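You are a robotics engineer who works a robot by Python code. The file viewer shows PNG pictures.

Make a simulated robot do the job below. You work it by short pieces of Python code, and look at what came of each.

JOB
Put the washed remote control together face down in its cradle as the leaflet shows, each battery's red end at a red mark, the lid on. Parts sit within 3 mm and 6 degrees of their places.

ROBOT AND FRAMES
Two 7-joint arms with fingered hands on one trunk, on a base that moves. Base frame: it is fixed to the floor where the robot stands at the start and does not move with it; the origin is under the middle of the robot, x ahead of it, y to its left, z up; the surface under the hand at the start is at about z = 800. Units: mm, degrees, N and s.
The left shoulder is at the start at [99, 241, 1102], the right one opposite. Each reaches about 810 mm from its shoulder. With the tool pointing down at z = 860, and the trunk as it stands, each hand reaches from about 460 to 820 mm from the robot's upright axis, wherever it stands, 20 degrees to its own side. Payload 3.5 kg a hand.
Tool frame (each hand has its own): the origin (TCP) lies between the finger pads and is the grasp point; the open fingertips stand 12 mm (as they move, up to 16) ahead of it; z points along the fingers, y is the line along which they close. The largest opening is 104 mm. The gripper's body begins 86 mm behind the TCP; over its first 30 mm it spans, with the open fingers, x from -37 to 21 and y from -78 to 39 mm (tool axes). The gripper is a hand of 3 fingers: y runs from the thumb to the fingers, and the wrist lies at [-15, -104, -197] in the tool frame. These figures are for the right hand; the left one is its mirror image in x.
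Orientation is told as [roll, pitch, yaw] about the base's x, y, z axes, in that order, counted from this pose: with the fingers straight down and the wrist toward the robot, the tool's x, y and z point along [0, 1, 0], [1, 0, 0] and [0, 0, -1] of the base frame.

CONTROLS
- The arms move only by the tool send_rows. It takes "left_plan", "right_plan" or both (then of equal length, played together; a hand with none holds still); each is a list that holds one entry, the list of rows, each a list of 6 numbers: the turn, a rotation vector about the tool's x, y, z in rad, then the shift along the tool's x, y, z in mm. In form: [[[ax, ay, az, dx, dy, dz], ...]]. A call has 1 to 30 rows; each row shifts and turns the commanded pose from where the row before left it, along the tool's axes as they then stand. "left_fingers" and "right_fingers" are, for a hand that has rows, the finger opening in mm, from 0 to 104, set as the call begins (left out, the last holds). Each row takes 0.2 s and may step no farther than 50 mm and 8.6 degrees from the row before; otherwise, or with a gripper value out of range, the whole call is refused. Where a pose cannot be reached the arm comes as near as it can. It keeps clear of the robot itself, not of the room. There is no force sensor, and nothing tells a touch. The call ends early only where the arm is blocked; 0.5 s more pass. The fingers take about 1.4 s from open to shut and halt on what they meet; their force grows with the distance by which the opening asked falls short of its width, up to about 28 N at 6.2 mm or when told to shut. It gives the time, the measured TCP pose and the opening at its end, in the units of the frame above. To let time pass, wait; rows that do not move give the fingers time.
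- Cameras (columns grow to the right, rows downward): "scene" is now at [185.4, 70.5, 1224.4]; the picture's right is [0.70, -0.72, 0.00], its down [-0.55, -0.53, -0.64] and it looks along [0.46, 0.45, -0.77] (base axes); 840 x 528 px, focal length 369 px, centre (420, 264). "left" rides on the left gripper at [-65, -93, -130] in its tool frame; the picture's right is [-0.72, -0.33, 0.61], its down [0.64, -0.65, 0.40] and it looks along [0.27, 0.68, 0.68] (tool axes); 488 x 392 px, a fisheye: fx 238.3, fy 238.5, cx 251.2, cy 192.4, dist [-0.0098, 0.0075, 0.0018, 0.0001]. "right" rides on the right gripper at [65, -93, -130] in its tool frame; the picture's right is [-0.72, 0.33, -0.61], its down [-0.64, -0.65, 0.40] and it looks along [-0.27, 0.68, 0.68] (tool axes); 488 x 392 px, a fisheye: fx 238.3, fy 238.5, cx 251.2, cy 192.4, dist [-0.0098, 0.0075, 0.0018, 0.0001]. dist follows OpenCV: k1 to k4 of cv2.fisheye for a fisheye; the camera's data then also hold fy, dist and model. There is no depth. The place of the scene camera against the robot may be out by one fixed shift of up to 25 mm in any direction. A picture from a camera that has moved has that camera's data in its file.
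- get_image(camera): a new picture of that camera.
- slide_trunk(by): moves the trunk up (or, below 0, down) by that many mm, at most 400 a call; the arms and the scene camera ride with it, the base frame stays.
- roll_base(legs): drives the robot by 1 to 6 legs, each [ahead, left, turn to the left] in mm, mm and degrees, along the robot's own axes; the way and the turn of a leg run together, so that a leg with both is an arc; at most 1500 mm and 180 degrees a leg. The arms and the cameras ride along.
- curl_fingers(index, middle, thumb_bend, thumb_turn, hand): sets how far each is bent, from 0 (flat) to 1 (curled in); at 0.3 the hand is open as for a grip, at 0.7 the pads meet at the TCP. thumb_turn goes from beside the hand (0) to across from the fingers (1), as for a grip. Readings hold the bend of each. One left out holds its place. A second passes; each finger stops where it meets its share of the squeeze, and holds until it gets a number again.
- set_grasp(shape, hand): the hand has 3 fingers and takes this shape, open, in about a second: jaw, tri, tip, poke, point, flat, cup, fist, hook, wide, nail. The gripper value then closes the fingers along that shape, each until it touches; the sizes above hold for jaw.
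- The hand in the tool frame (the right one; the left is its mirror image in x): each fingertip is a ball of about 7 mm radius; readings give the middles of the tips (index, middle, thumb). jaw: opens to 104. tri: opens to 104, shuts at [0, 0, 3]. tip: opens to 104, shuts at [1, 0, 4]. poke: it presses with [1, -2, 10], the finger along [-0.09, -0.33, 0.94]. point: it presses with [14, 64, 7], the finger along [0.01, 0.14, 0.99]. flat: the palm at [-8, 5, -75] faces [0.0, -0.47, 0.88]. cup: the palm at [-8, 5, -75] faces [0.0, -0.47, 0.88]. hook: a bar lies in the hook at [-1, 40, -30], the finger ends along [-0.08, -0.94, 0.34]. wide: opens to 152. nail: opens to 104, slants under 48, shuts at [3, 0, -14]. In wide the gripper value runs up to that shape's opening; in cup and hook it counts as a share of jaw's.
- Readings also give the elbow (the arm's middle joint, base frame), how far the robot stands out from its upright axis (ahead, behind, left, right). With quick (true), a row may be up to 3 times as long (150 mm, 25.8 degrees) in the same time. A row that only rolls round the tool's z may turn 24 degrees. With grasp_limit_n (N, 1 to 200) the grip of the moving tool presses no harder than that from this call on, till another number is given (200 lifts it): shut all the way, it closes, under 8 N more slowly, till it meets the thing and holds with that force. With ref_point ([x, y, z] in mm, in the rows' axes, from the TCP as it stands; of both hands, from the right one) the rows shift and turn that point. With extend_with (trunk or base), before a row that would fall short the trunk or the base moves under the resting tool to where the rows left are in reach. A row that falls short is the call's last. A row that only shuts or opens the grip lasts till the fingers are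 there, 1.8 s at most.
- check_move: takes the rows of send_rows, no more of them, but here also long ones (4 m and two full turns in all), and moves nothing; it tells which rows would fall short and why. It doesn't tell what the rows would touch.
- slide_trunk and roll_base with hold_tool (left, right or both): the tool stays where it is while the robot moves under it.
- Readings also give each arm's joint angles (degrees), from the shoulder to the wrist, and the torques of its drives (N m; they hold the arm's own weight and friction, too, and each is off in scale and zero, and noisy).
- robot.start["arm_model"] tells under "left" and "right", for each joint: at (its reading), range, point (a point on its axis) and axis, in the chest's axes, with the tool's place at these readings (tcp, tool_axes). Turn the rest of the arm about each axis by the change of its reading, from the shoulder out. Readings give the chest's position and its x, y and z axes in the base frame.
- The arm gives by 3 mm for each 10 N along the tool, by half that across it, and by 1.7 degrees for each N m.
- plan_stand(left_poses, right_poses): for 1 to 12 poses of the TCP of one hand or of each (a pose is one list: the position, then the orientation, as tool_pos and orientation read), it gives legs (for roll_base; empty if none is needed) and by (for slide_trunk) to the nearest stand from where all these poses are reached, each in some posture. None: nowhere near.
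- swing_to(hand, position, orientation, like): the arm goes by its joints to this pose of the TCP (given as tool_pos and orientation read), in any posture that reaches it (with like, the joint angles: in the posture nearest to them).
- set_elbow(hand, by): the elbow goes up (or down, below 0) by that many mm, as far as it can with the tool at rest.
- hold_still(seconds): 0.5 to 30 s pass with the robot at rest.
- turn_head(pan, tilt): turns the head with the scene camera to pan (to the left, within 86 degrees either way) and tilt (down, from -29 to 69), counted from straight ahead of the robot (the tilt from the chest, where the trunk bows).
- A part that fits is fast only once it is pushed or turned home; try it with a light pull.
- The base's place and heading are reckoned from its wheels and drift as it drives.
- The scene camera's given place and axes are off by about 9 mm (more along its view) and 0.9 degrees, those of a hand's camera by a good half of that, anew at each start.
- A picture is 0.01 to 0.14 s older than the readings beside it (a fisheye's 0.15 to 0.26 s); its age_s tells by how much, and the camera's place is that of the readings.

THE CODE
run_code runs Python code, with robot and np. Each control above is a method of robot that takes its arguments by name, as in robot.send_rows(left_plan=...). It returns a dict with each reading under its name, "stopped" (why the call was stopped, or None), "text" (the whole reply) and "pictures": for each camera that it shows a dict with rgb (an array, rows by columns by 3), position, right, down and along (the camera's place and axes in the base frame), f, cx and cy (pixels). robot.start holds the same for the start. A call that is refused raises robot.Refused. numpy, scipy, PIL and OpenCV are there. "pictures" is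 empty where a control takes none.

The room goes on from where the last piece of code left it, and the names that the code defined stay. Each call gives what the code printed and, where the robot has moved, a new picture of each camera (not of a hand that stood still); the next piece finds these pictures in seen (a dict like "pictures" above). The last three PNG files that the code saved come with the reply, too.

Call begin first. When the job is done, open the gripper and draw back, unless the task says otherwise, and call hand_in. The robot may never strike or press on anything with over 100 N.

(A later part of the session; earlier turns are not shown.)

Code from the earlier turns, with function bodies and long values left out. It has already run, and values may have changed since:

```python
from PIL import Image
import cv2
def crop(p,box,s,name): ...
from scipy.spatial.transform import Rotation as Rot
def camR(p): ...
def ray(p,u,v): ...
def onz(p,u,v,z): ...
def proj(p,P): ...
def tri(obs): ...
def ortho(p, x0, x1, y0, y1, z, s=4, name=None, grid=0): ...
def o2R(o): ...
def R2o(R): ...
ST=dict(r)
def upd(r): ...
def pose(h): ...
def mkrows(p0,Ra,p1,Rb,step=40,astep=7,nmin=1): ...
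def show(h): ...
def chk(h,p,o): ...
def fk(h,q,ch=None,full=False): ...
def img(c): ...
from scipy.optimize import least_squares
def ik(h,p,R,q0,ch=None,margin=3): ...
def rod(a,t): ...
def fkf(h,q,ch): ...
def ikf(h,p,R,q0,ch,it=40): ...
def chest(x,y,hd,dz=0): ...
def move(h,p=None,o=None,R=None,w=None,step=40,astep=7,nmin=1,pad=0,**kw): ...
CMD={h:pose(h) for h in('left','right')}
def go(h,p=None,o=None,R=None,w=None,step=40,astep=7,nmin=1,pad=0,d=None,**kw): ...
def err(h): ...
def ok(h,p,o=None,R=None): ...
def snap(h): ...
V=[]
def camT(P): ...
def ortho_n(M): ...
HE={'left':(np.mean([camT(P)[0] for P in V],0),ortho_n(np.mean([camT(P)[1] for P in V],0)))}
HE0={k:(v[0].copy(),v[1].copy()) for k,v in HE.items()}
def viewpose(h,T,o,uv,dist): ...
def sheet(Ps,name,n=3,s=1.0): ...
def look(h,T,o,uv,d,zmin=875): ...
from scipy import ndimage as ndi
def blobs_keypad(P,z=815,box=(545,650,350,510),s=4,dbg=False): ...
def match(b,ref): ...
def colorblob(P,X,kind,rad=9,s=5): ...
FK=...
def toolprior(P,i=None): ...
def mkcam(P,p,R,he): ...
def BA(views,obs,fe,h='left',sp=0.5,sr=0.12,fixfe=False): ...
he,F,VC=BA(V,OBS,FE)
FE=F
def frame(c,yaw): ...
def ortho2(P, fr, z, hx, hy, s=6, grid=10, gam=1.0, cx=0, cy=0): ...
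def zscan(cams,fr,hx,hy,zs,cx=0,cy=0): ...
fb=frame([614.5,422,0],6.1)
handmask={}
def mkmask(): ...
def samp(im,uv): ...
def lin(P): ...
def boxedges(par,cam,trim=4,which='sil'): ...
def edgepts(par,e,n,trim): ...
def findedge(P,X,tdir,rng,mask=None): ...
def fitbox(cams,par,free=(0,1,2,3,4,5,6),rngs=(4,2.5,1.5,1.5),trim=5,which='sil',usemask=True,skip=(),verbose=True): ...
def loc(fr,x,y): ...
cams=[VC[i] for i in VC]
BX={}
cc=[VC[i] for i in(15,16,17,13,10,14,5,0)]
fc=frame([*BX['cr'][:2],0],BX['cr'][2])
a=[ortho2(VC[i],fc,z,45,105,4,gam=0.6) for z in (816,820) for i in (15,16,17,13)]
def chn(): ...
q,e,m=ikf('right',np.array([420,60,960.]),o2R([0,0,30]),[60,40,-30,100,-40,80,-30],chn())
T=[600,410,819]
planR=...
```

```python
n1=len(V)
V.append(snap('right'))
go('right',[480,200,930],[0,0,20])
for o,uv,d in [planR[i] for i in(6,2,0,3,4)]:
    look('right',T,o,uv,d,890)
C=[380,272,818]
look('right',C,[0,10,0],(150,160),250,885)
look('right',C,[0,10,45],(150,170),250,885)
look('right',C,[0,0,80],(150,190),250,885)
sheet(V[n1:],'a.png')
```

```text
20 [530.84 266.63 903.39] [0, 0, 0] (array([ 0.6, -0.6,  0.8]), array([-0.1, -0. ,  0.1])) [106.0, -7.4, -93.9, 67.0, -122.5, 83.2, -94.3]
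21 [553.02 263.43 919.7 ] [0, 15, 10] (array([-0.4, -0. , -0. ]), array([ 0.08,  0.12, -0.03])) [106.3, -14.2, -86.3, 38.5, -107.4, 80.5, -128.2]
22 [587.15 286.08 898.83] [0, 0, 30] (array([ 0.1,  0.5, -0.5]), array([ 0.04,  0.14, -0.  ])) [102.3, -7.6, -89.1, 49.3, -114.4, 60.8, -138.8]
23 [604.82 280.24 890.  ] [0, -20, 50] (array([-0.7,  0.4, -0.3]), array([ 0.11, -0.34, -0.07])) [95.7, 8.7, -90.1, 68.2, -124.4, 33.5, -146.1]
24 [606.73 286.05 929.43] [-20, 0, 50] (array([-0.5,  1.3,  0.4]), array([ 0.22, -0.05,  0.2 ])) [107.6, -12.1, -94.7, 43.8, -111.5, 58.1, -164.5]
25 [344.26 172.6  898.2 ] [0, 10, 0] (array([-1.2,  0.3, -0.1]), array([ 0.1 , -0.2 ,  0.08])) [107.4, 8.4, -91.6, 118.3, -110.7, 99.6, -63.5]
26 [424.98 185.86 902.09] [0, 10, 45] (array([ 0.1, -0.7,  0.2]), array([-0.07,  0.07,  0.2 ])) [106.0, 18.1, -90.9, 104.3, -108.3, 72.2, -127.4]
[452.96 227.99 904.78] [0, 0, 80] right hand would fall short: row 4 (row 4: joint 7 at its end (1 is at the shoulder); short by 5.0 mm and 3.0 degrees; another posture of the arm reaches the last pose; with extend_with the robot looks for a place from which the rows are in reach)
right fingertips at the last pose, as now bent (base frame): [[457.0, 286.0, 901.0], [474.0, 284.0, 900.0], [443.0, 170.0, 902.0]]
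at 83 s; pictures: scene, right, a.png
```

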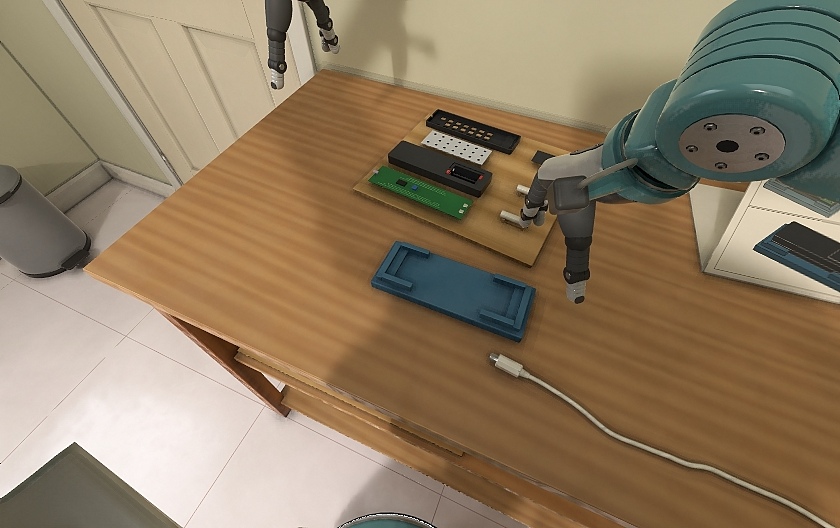

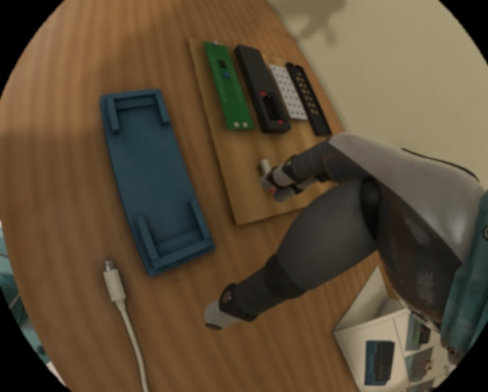

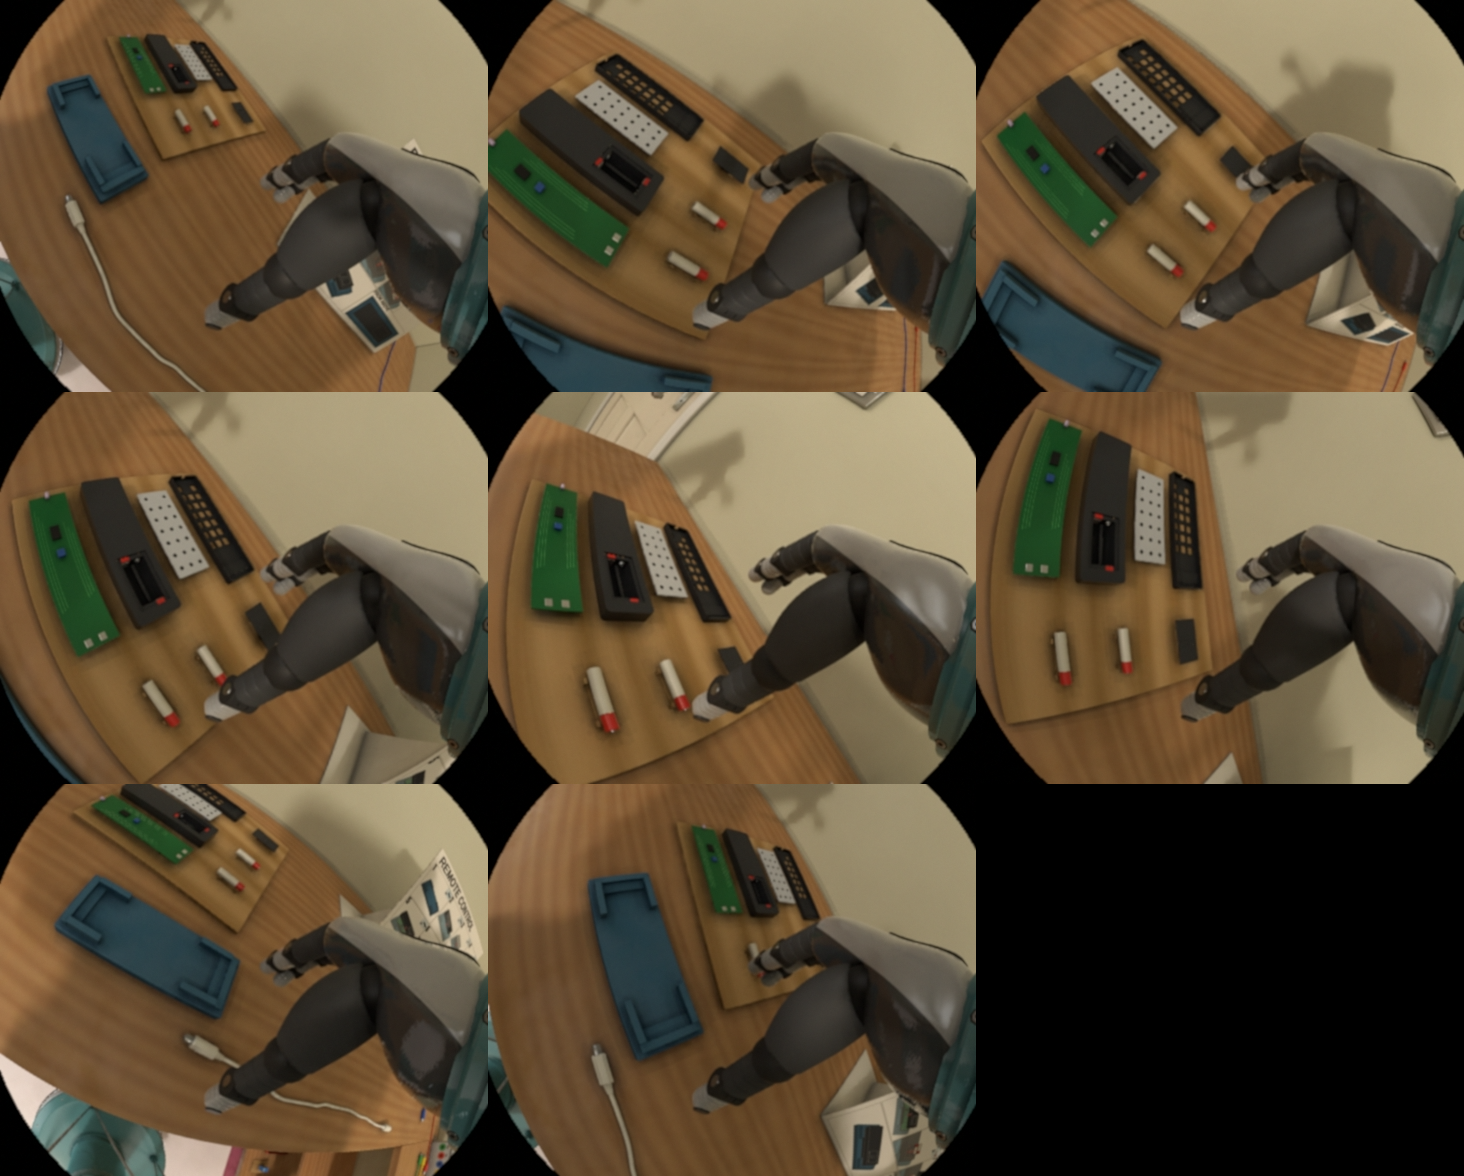

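```python
HE0['right']=(np.array([65,-93,-130.]),ortho_n(np.mean([camT(P)[1] for P in V[n1:]],0)))
refk=np.array([FE['k%d'%j][:2] for j in range(20)])
OBR={}
for i in range(n1,len(V)):
    P=V[i]; b=blobs_keypad(P,z=819.3,box=(560,665,340,505))[0]
    if len(b)>=14:
        for j,uv in match(b,refk).items(): OBR[(i,'k%d'%j)]=uv
    for n,(k,X) in FK.items():
        X=FE[n]; uv=proj(P,X)
        if not(5<uv[0]<483 and 5<uv[1]<387) or handmask['right'][int(uv[1]),int(uv[0])]: continue
        Y=colorblob(P,X,k,rad=12 if k=='red' else 8)
        if Y is not None and np.linalg.norm(Y-X)<7: OBR[(i,n)]=proj(P,Y)
heR,_,VR=BA(V,OBR,FE,h='right',fixfe=True)
HE['right']=heR; VC.update(VR)
```

```text
he [ 0.14  0.93  6.31  0.14 -0.23 -0.3 ] +- [0.44 0.4  0.43 0.08 0.11 0.08]
20 24 med px 0.06 [-0.58  0.38 -0.55 -0.    0.13  0.01]
21 27 med px 0.1 [ 0.18  0.39 -0.65 -0.02  0.03  0.03]
22 26 med px 0.07 [-0.08  0.19 -0.24 -0.05  0.03  0.08]
23 23 med px 0.09 [-0.03 -0.59  0.1  -0.02 -0.05  0.01]
24 26 med px 0.07 [ 0.02 -0.55 -0.05 -0.1  -0.01  0.05]
25 1 med px 0.33 [ 5.19 -0.31  1.87  0.14 -0.54 -0.4 ]
at 83 s; pictures: none, as the robot has not moved
```

```python
def cal(P):
    p,R=toolprior(P); return mkcam(P,p,R,HE[P['h']])
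for i in(19,25,26): VC[i]=cal(V[i])
# generic model: list of boxes (x0,x1,y0,y1,z0,z1) in a local frame + list of segments
def occluded(o,X,boxes,eps=0.4):
    occ=np.zeros(len(X),bool); d=o-X; d/=np.linalg.norm(d,axis=1)[:,None]; d=np.where(np.abs(d)<1e-9,1e-9,d)
    for b in boxes:
        lo=np.array(b[0::2])+eps*0.25; hi=np.array(b[1::2])-eps*0.25
        t1=(lo-X)/d;t2=(hi-X)/d; tn=np.minimum(t1,t2).max(1); tf=np.maximum(t1,t2).min(1); occ|=(tf>np.maximum(tn,0)+1e-6)
    return occ
def cradle(q):
    cx,cy,yaw,PW,PL,zp,zt,IW,IL,th,zw,sl,zl,ll=q
    B=[(-PW/2,PW/2,-PL/2,PL/2,zt,zp)];S=[]
    for s in(1,-1):
        ys=sorted([s*IL/2,s*(IL/2+th)]); B.append((-IW/2-th,IW/2+th,*ys,zp,zw))
        ys2=sorted([s*IL/2,s*(IL/2-ll)]); B.append((-IW/2,IW/2,*ys2,zp,zl))
        S+=[((-IW/2+3,s*IL/2,zw),(IW/2-3,s*IL/2,zw),10,('in',1,s)),((-IW/2,s*(IL/2+th),zw),(IW/2,s*(IL/2+th),zw),10,('out',1,s))]
        S+=[((-IW/2+5,s*(IL/2-ll),zl),(IW/2-5,s*(IL/2-ll),zl),6,('in',1,s))]
        S+=[((s*PW/2,-40,zp),(s*PW/2,40,zp),14,('any',0,s)),((s*PW/2,-PL/2+6,zt),(s*PW/2,PL/2-6,zt),24,('out',0,s))]
        S+=[((-PW/2+6,s*PL/2,zp),(PW/2-6,s*PL/2,zp),10,('any',1,s)),((-PW/2+6,s*PL/2,zt),(PW/2-6,s*PL/2,zt),10,('out',1,s))]
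        for t in(1,-1):
            xs=sorted([t*IW/2,t*(IW/2+th)]); ys3=sorted([s*IL/2,s*(IL/2-sl)]); B.append((*xs,*ys3,zp,zw))
            S+=[((t*IW/2,s*(IL/2-3),zw),(t*IW/2,s*(IL/2-sl+3),zw),9,('any',0,t)),((t*(IW/2+th),s*(IL/2-3),zw),(t*(IW/2+th),s*(IL/2-sl+3),zw),9,('any',0,t))]
            S+=[((t*(IW/2+2),s*(IL/2-sl),zw),(t*(IW/2+th-2),s*(IL/2-sl),zw),2,('any',1,s))]
    return frame([cx,cy,0],yaw),B,S
def segpts(fr,S):
    X=np.concatenate([np.linspace(a,b,n) for a,b,n,_ in S]); D=np.concatenate([np.tile((np.array(b)-a)/np.linalg.norm(np.array(b)-a),(n,1)) for a,b,n,_ in S])
    return X,X@fr[1].T+fr[0],D@fr[1].T
def segvis(fr,B,S,P):
    Xl,X,D=segpts(fr,S); o=fr[1].T@(np.array(P['position'])-fr[0]); vis=~occluded(o,Xl,B); k=0
    for a,b,n,(ty,ax,s) in S:
        v=(o[ax]-a[ax])*s/abs(o[2]-a[2])
        if ty=='in' and v>-0.15: vis[k:k+n]=False
        if ty=='out' and v<0.15: vis[k:k+n]=False
        k+=n
    return vis
def fitmodel(model,q,cams,free,rngs=(2.5,1.5,1.2,1.2),sig=None):
    q=np.array(q,float);free=list(free); qq=q.copy()
    for rng in rngs:
        fr,B,S=model(q); _,X,D=segpts(fr,S); M=[]
        for P in cams:
            uv,nv,g=findedge(P,X,D,rng,handmask.get(P.get('h'))); M.append((P,uv,nv,g&segvis(fr,B,S,P)))
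        def f(x):
            q2=q.copy();q2[free]=x; fr,B,S=model(q2); X=segpts(fr,S)[1]
            return np.concatenate([((proj(P,X)-uv)*nv).sum(1)[g] for P,uv,nv,g in M]+[(x-qq[free])*0.1])
        s=least_squares(f,q[free],loss='cauchy',f_scale=0.3); q[free]=s.x
    print(q,len(s.fun),np.median(np.abs(s.fun)).round(2)); return q
qc=fitmodel(cradle,[380.2,272.5,13.05,76,200,812,802,49.5,170.6,8,821.5,40,815.5,12],[VC[i] for i in(15,16,17,25,26,21,13,19,10)],range(14))
def drawsegs(P,fr,B,S,box,s,name=None,gam=0.7,vis=True,im=None,col=(255,255,0)):
    x0,y0,x1,y1=box
    if im is None:
        im=cv2.resize(np.ascontiguousarray(P['rgb'][y0:y1,x0:x1]),None,fx=s,fy=s,interpolation=cv2.INTER_CUBIC); im=(255*(im/255.)**gam).astype(np.uint8)
    uv=proj(P,segpts(fr,S)[1]); v=segvis(fr,B,S,P) if vis else np.ones(len(uv),bool)
    for u in uv[v]: cv2.circle(im,(int(round((u[0]-x0+0.5)*s-0.5)),int(round((u[1]-y0+0.5)*s-0.5))),1,col,-1)
    if name: Image.fromarray(im).save(name)
    return im
drawsegs(VC[25],*cradle(qc),(40,80,260,250),6,'a.png');drawsegs(VC[16],*cradle(qc),(240,70,440,250),6,'b.png');
```

```text
[379.45 272.55  12.99  75.5  199.81 811.89 799.    49.59 169.5    7.22
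 823.33  39.45 817.66  10.8 ] 1138 0.16
at 83 s; pictures: a.png, b.png
```

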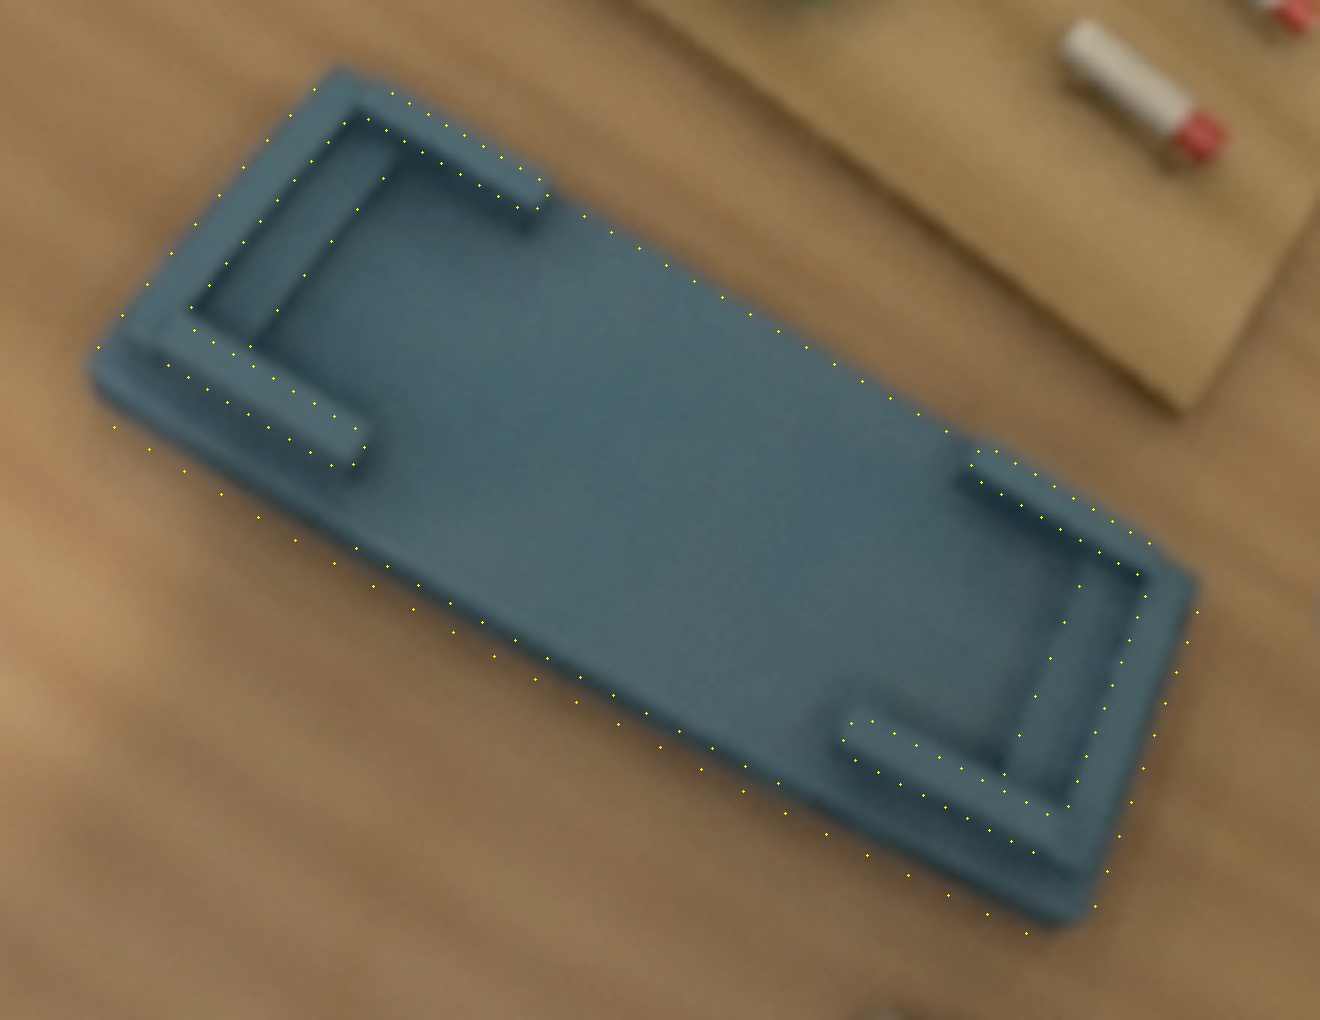

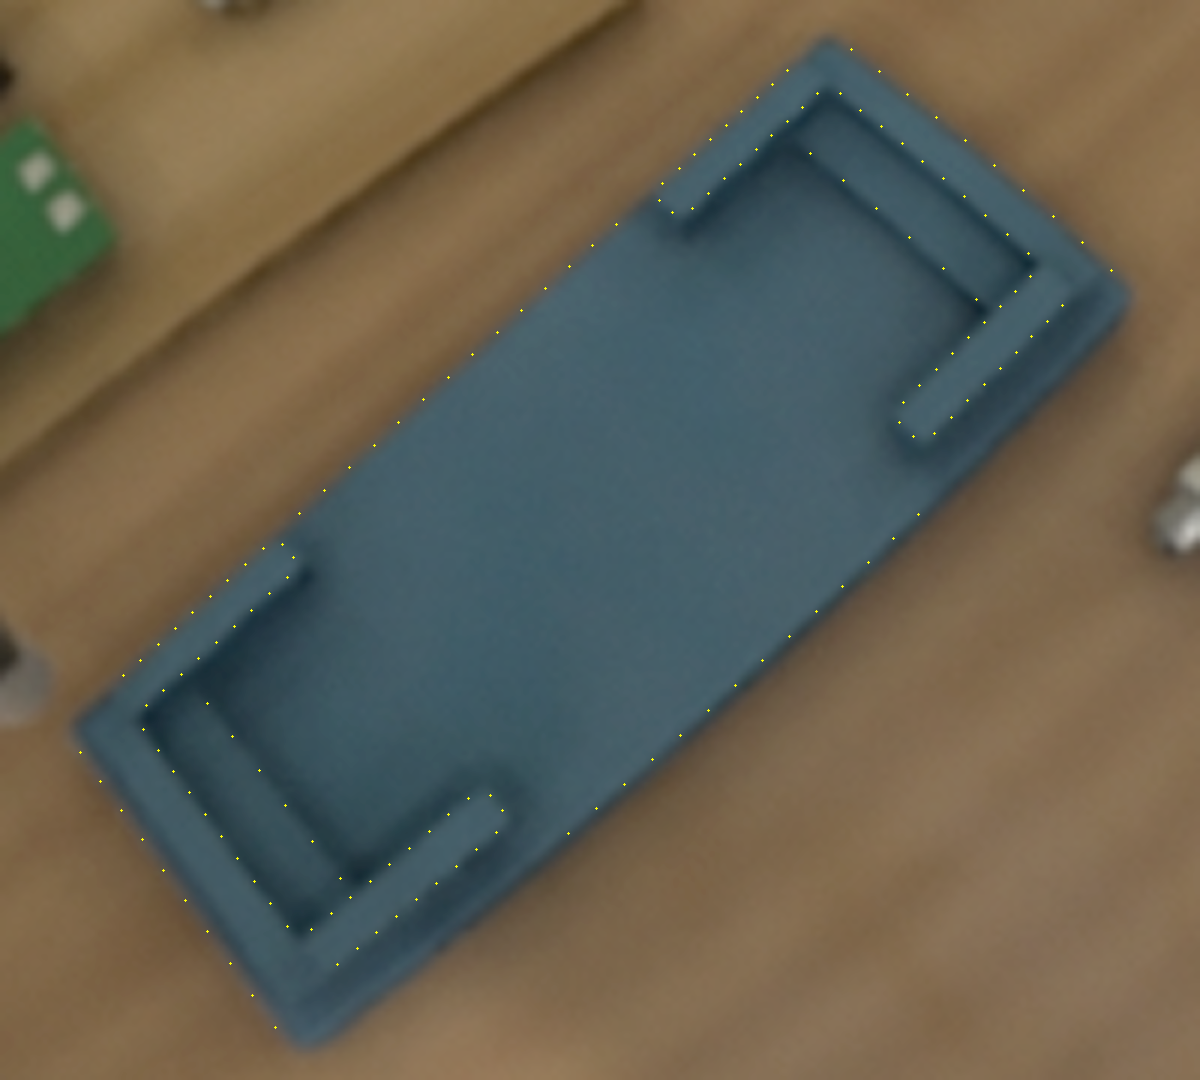

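```python
go('right',[400,20,960],[0,0,20]); upd(robot.hold_still(seconds=0.5))
SS=[dict(img('scene')) for _ in range(4)]
S=dict(SS[0]); S['rgb']=np.mean([s['rgb'] for s in SS],0).astype(np.uint8)
def adj(P,x):
    Q=dict(P); R=Rot.from_rotvec(np.radians(x[3:6])).as_matrix()@ortho_n(camR(P)); Q.update(position=np.array(P['position'])+x[:3],right=R[:,0],down=R[:,1],along=R[:,2]); return Q
S1_=adj(S,np.array([27,-6,5,0,0,0.]))
b,im=blobs_keypad(S1_,z=819.3,box=(560,665,340,505)); print(len(b))
ob={('k%d'%j):uv for j,uv in match(b,refk).items()}
for n,(k,X) in FK.items():
    Y=colorblob(S1_,FE[n],k,rad=14 if k=='red' else 12)
    if Y is not None and k!='pad': ob[n]=proj(S1_,Y)
print(len(ob))
def f(x): return np.r_[np.concatenate([(proj(adj(S,x),FE[n])-uv)/(0.2 if n[0]=='k' else 0.5) for n,uv in ob.items()]),x[:3]/20,x[3:]/0.9]
s=least_squares(f,np.zeros(6),loss='soft_l1'); print(s.x,np.median(np.abs(s.fun))); SC=adj(S,s.x)
qc[6]=803.5
drawsegs(SC,*cradle(qc),(360,230,550,350),8,'a.png');
```

```text
20
22
[ 14.35 -12.07  -2.27   0.5   -0.74   0.18] 0.16395776529532213
at 85 s; pictures: scene, right, a.png
```

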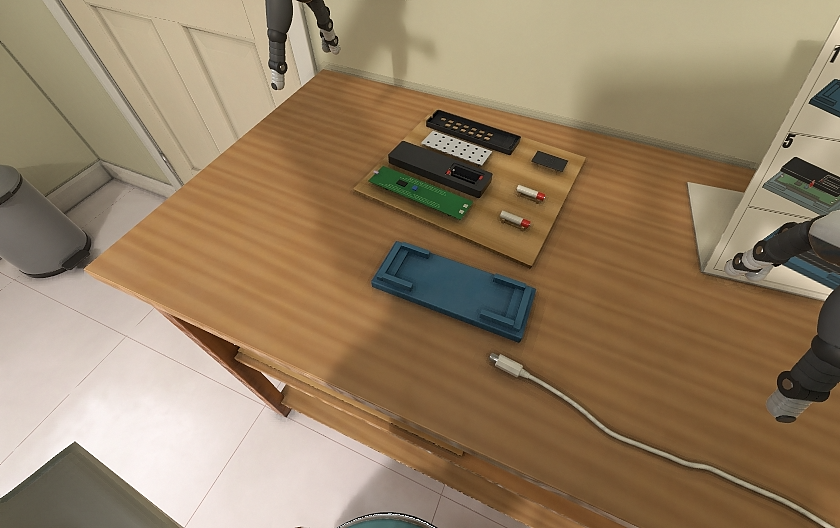

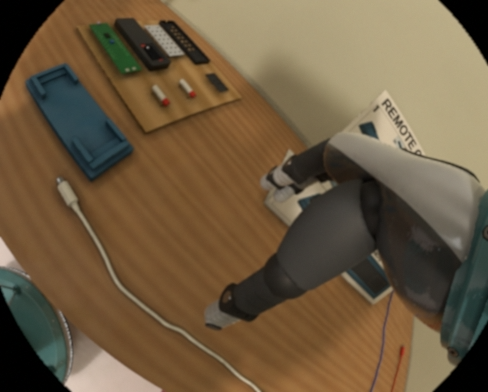

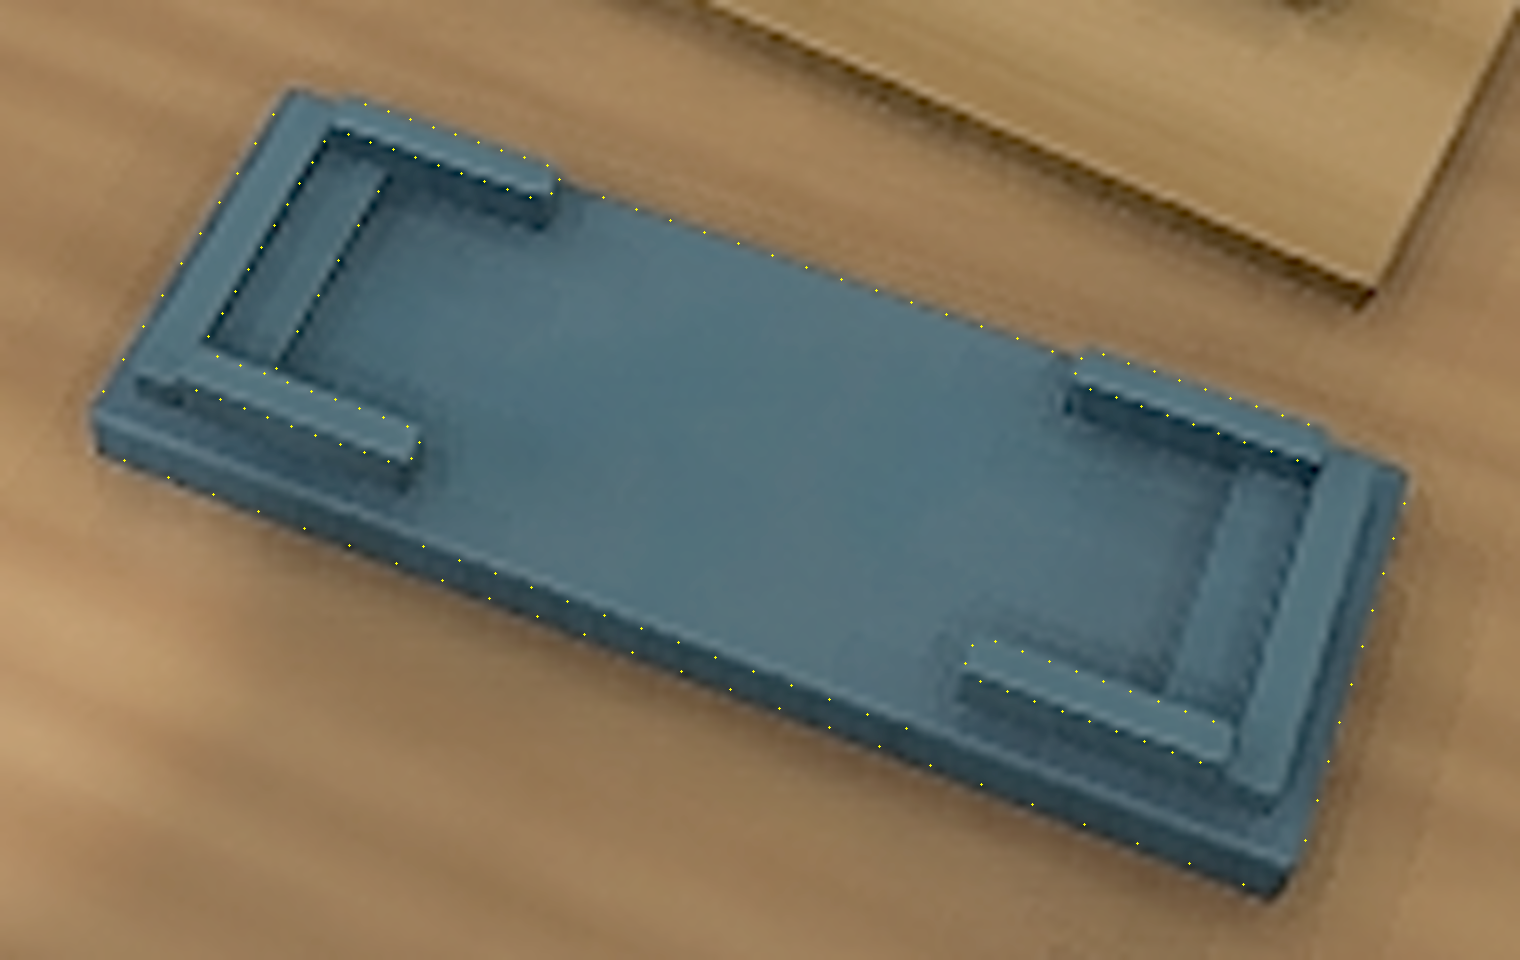

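```python
qc[6]=802.3
go('right',[430,-100,960],[0,0,10])
go('left',[430,420,1020],[0,0,-20])
if ok('left',[370,283,1090],[-25,0,-60]):
    go('left',[370,283,1090],[-25,0,-60]); show('left')
    upd(robot.turn_head(pan=22,tilt=30))
```

```text
left t 89.5 pos [369.5, 283.8, 1089.0] ori [-24.9, 0.1, -60.4] w 103.6 q [114.3, 47.3, -76.6, 95.8, 131.3, -79.5, -5.6]
at 91 s; pictures: scene, right, left
```

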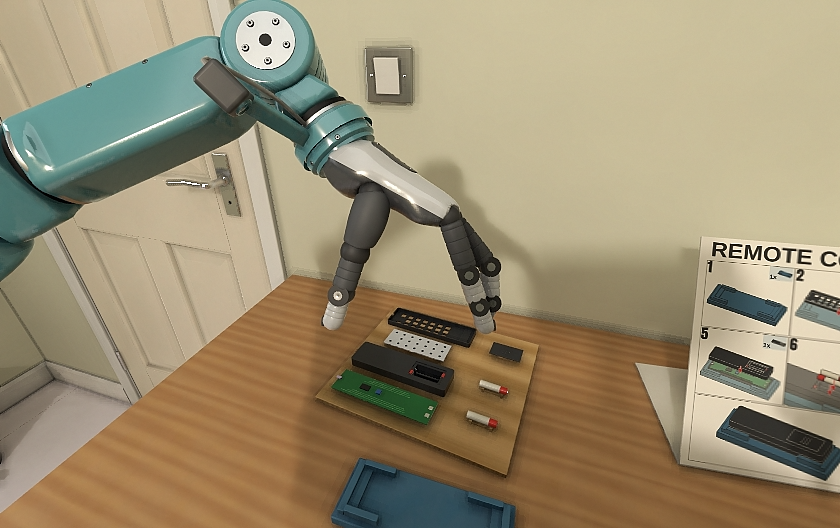

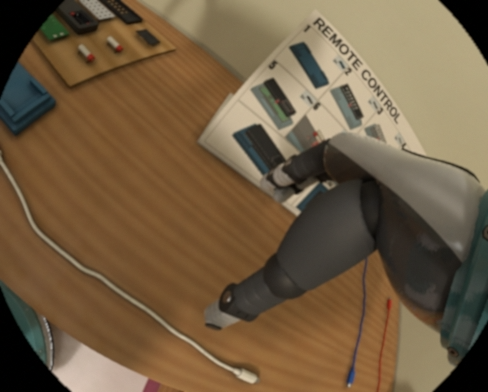

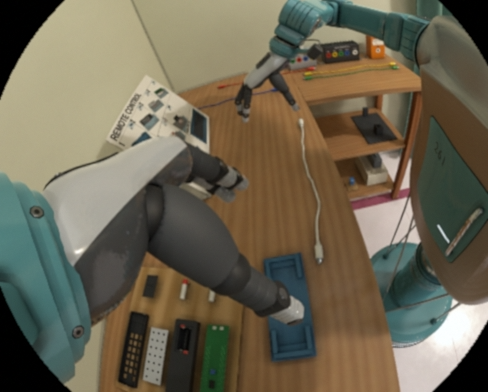

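```python
P=img('scene'); print(P['position'])
SCx=s.x.copy()
if ok('left',[345,262,1170],[-20,0,-60]): go('left',[345,262,1170],[-20,0,-60])
upd(robot.turn_head(pan=22,tilt=18))
def toolview(P,h,xoff=0,hy=45,z0=-50,z1=20,s=5):
    p,R=CMD[h]; ys=-hy+np.arange(2*hy*s)/s; zs=z0+np.arange((z1-z0)*s)/s
    Z,Y=np.meshgrid(zs,ys,indexing='ij'); W=np.stack([0*Y+xoff,Y,Z],-1)@R.T+p
    uv=proj(P,W).astype(np.float32); im=cv2.remap(np.ascontiguousarray(P['rgb']),uv[...,0],uv[...,1],cv2.INTER_CUBIC)
    im=(255*(im/255.)**0.7).astype(np.uint8)
    for t in ST[h+'_fingertips']:
        u=(np.array(t)); cv2.circle(im,(int((u[1]+hy)*s),int((u[2]-z0)*s)),7*s,(255,0,0),1)
    cv2.drawMarker(im,(hy*s,-z0*s),(0,0,255),0,12); return im
HV={};ims=[]
for shp,ws in (('jaw',(56,42,30,10)),('tip',(56,42,30,10)),('nail',(56,42,30,10))):
    upd(robot.set_grasp(shape=shp,hand='left'))
    for w in ws:
        go('left',w=w); upd(robot.hold_still(seconds=0.5)); P=adj(dict(img('scene')),SCx); HV[shp,w]=(P,ST['left_fingertips'],dict(img('left')))
        print(shp,w,ST['left_width'],ST['left_fingertips'],ST['left_bend'])
        ims.append(toolview(P,'left'))
sheet(ims,'a.png',n=4)
```

```text
[ 161.3  172.1 1268. ]
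jaw 56 54.3 [[-5.8, 34.9, 4.2], [11.2, 35.7, 3.6], [0.6, -35.7, 3.4]] [0.49, 0.49, 0.5, 1.0]
jaw 42 43.1 [[-5.2, 28.0, 4.2], [11.2, 28.0, 3.8], [-0.7, -29.8, 3.6]] [0.54, 0.54, 0.53, 1.0]
jaw 30 29.7 [[-5.8, 21.7, 3.4], [10.7, 23.6, 4.0], [0.5, -23.0, 3.0]] [0.59, 0.58, 0.59, 1.0]
jaw 10 10.6 [[-5.7, 11.7, 4.0], [11.0, 12.8, 3.9], [-0.5, -12.9, 3.6]] [0.66, 0.66, 0.65, 1.0]
tip 56 56.2 [[0.0, 34.9, 3.7], [9.0, -3.8, -46.7], [0.5, -35.7, 2.9]] [0.48, 0.93, 0.48, 1.0]
tip 42 42.3 [[-0.2, 28.5, 3.6], [9.0, -3.8, -46.7], [-0.6, -29.2, 3.3]] [0.54, 0.93, 0.54, 1.0]
tip 30 27.6 [[-0.1, 23.3, 3.9], [9.0, -3.8, -46.7], [-0.1, -22.6, 3.3]] [0.58, 0.93, 0.59, 1.0]
tip 10 9.2 [[-1.2, 12.4, 3.6], [9.1, -3.8, -46.0], [0.0, -12.5, 2.6]] [0.65, 0.93, 0.67, 1.0]
nail 56 56.1 [[-0.7, 35.1, -7.7], [8.8, -3.7, -47.1], [0.5, -36.1, -9.5]] [0.54, 0.93, 0.38, 1.0]
nail 42 42.0 [[-1.1, 27.5, -13.7], [8.8, -3.7, -47.1], [-1.2, -29.8, -15.3]] [0.64, 0.93, 0.42, 1.0]
nail 30 29.9 [[-1.8, 22.1, -13.7], [8.9, -4.6, -47.9], [-2.4, -21.2, -15.3]] [0.7, 0.93, 0.5, 1.0]
nail 10 10.3 [[-4.0, 11.6, -13.8], [9.1, -4.3, -47.0], [-3.2, -13.3, -15.1]] [0.74, 0.93, 0.5, 1.0]
at 117 s; pictures: scene, left, a.png
```

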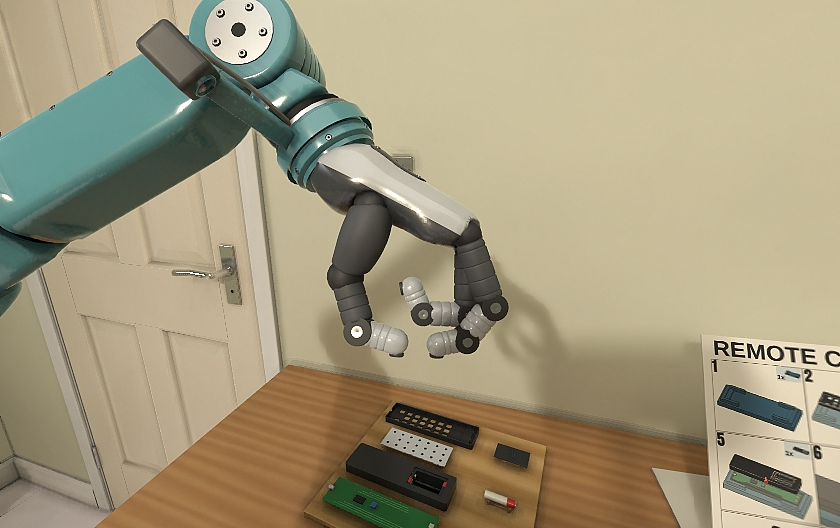

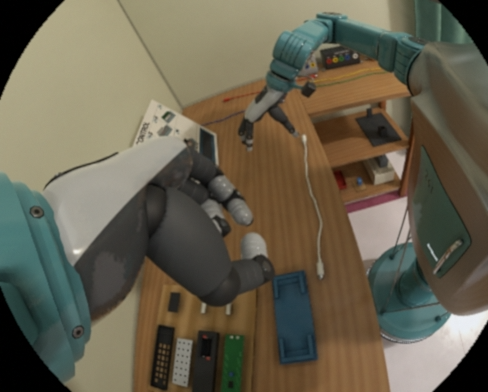

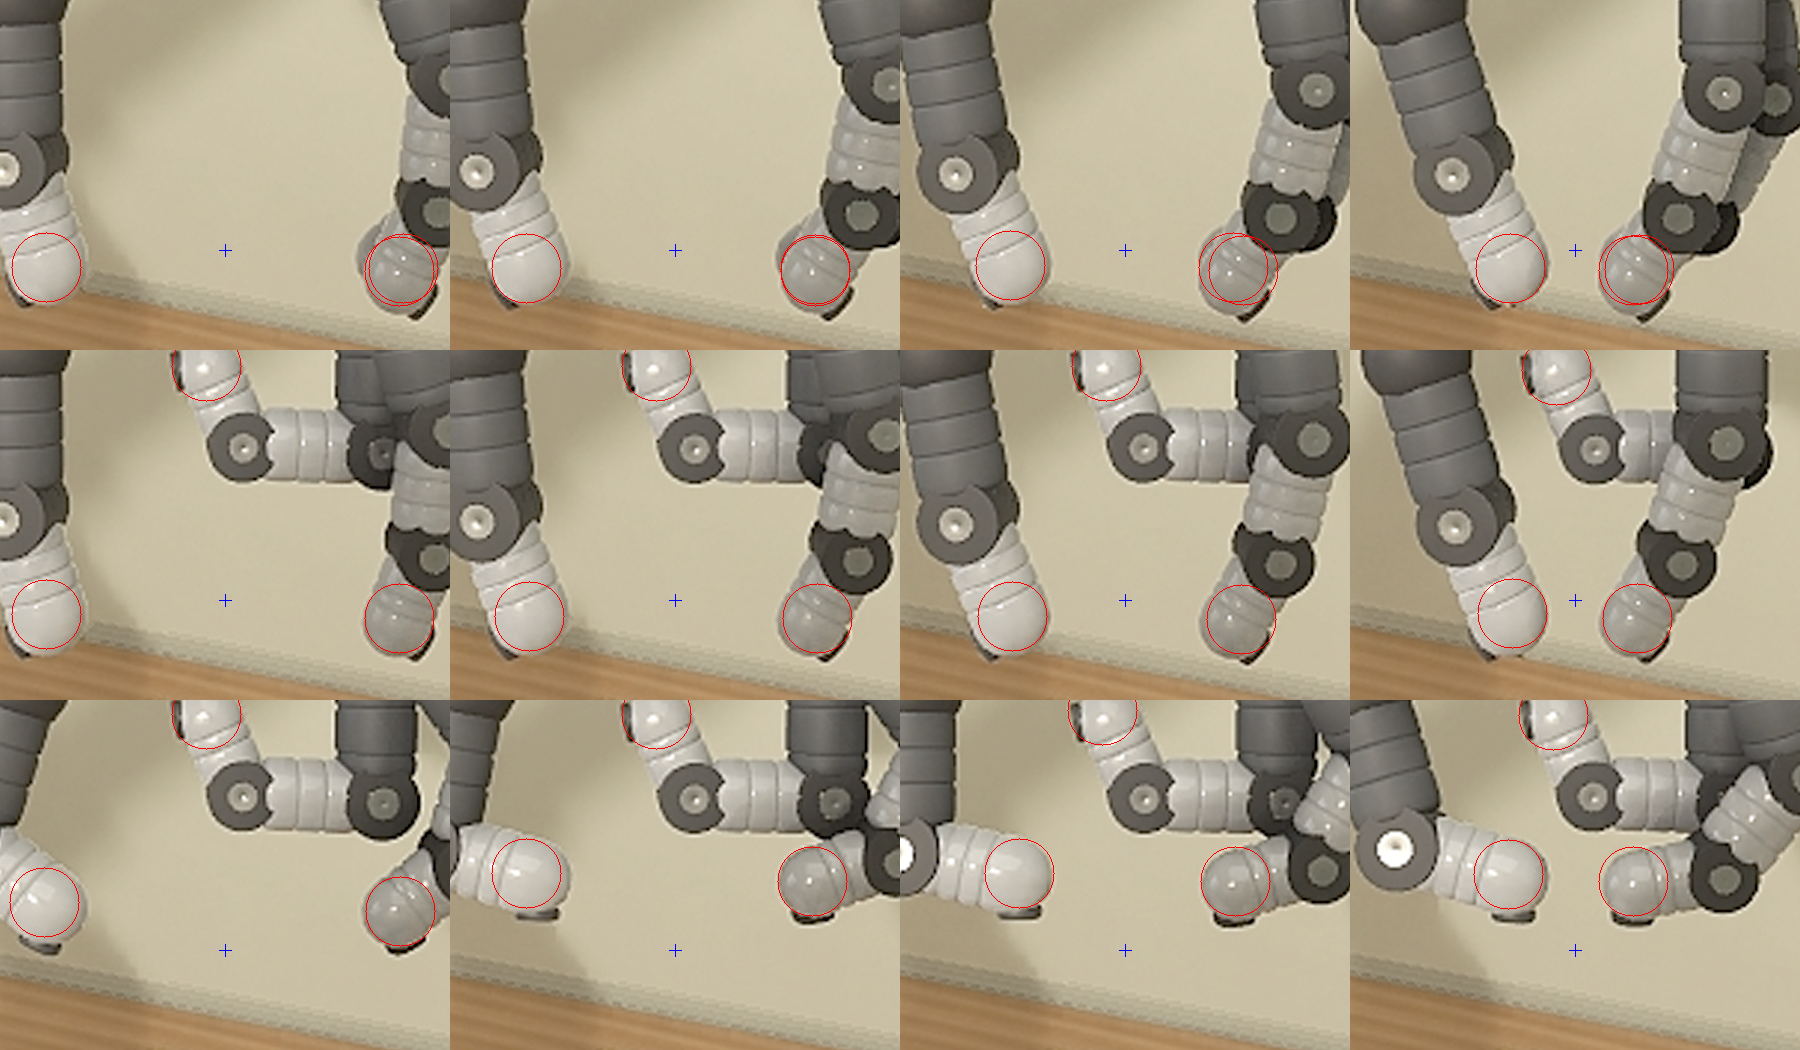

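```python
upd(robot.set_grasp(shape='jaw',hand='left'))
go('left',[400,420,1060],[0,0,-10],w=56)
go('left',[450,600,960],[0,0,8])
upd(robot.turn_head(pan=22,tilt=55))
go('right',[430,60,960],[0,0,20],w=10)
go('right',[520,220,920],[0,-15,35])
for p,o in [([640,290,865],[0,-38,50]),([560,260,865],[0,-38,35]),([470,260,865],[0,-38,10])]:
    print(ok('right',p,o))
```

```text
True
[560, 260, 865] [0, -38, 35] right hand would fall short: row 2 (row 2: joint 5 at its end (1 is at the shoulder); short by 31.0 mm and 10.0 degrees; another posture of the arm reaches the last pose; with extend_with the robot looks for a place from which the rows are in reach)
right fingertips at the last pose, as now bent (base frame): [[566.0, 272.0, 869.0], [576.0, 258.0, 869.0], [553.0, 255.0, 854.0]]
False
True
at 126 s; pictures: scene, right, left
```

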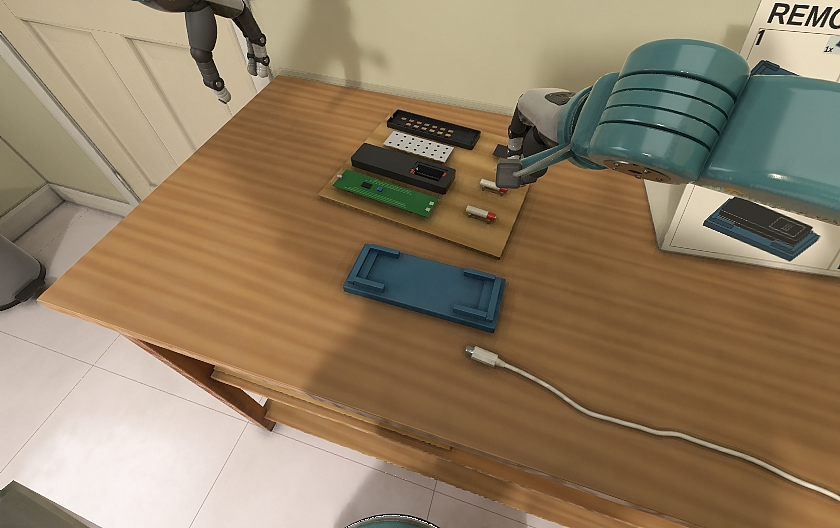

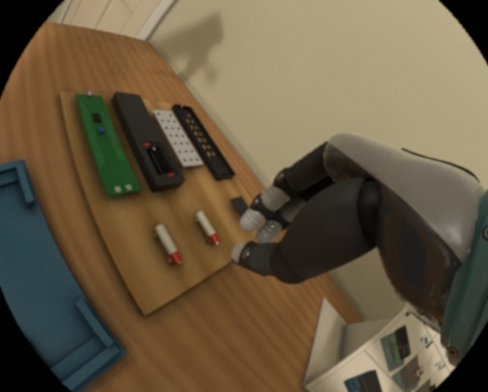

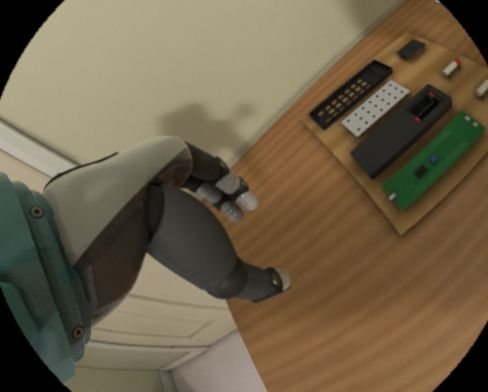

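```python
def virt(P,T,f=700,W=1400,H=700,gam=0.7):
    o=np.array(P['position']); z=np.array(T)-o; z/=np.linalg.norm(z); x=np.cross(z,[0,0,1]); x/=np.linalg.norm(x); y=np.cross(z,x)
    U,Vv=np.meshgrid(np.arange(W)-W/2,np.arange(H)-H/2); D=U[...,None]*x+Vv[...,None]*y+f*z
    uv=proj(P,o+D).astype(np.float32); im=cv2.remap(np.ascontiguousarray(P['rgb']),uv[...,0],uv[...,1],cv2.INTER_CUBIC)
    return dict(rgb=(255*(im/255.)**gam).astype(np.uint8),position=o,right=x,down=y,along=z,f=f,cx=W/2,cy=H/2)
def save(P,name): Image.fromarray(P['rgb'] if isinstance(P,dict) else P).save(name)
def snapn(h,n=3):
    P=snap(h); A=[P['rgb']]+[img(h)['rgb'] for _ in range(n-1)]; P['rgb']=np.mean(A,0).round().astype(np.uint8); return cal(P)
if ok('right',[630,290,895],[0,-35,52]):
    go('right',[630,290,895],[0,-35,52],step=25,astep=4); show('right'); print(ST['right_elbow'])
    if ok('right',[630,290,862],[0,-38,52]):
        go('right',[630,290,862],[0,-38,52],step=15); show('right'); print(ST['right_elbow'])
    L1=snapn('right'); print(L1['position']); save(virt(L1,[590,340,812],1000,1600,800),'a.png')
```

```text
right t 128.3 pos [629.4, 289.9, 896.1] ori [-0.2, -34.8, 52.3] w 9.8 q [92.8, 9.4, -95.0, 64.0, -148.7, 13.8, -124.4]
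[371.2, -107.4, 1048.4]
right t 129.4 pos [630.5, 290.2, 861.7] ori [0.1, -38.0, 51.8] w 9.8 q [81.6, 9.2, -83.4, 62.6, -158.7, 12.6, -129.5]
[361.4, -108.6, 996.7]
[487.67 212.99 902.83]
at 130 s; pictures: scene, right, a.png
```

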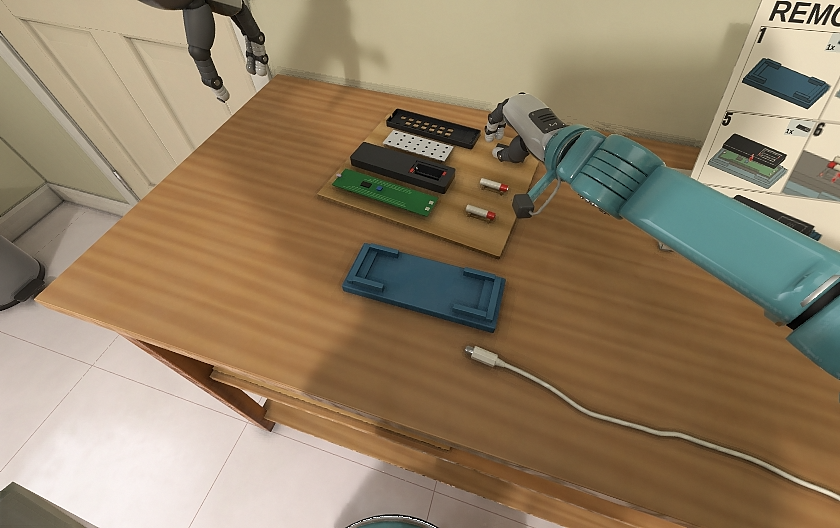

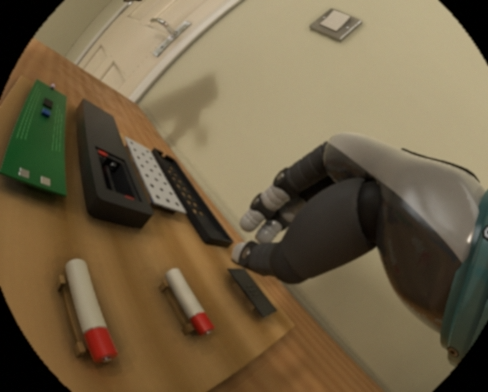

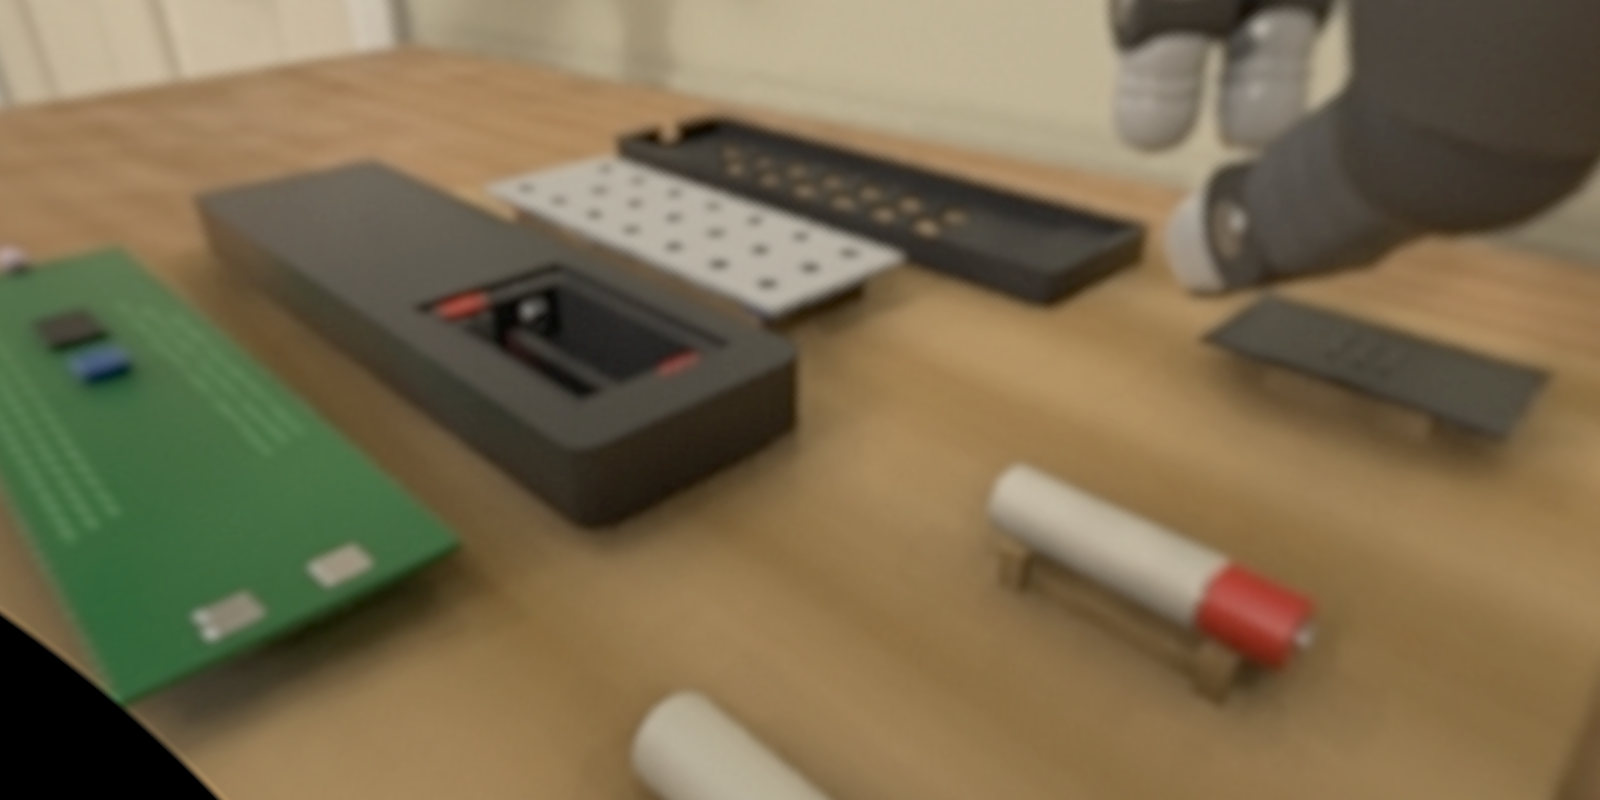

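```python
if ok('right',[660,240,862],[0,-38,58]):
    go('right',[660,240,862],[0,-38,58],step=15); show('right'); print(ST['right_elbow'])
    L2=snapn('right'); print(L2['position'])
go('right',[600,250,920],[0,-25,45],step=25,astep=4)
def drawbox(Q,par,col=(255,255,0),levels=(5,6)):
    cx,cy,yaw,Wd,L=par[:5]; c,R=frame([cx,cy,0],yaw)
    for lv in levels:
        cs=[np.array([a*Wd/2,b*L/2,par[lv]])@R.T+c for a,b in((1,1),(1,-1),(-1,-1),(-1,1),(1,1))]
        for a,b in zip(cs[:-1],cs[1:]):
            for u in proj(Q,np.linspace(a,b,int(np.linalg.norm(a-b)/3)+2)): 
                if np.all(np.abs(u)<5000): cv2.circle(Q['rgb'],(int(round(u[0])),int(round(u[1]))),1,col,-1)
for L,nm in((L1,'a.png'),(L2,'b.png')):
    Q=virt(L,[600,330,812],1100,1600,700)
    for n in('front','back','key','pcb','lid'): drawbox(Q,BX[n])
    save(Q,nm)
```

```text
right t 131.0 pos [660.6, 239.4, 862.2] ori [-0.3, -38.3, 58.4] w 9.8 q [93.6, 12.6, -106.0, 54.2, -143.0, -8.8, -126.3]
[376.1, -125.4, 1044.4]
[526.23 147.73 902.3 ]
at 133 s; pictures: scene, right, a.png, b.png
```

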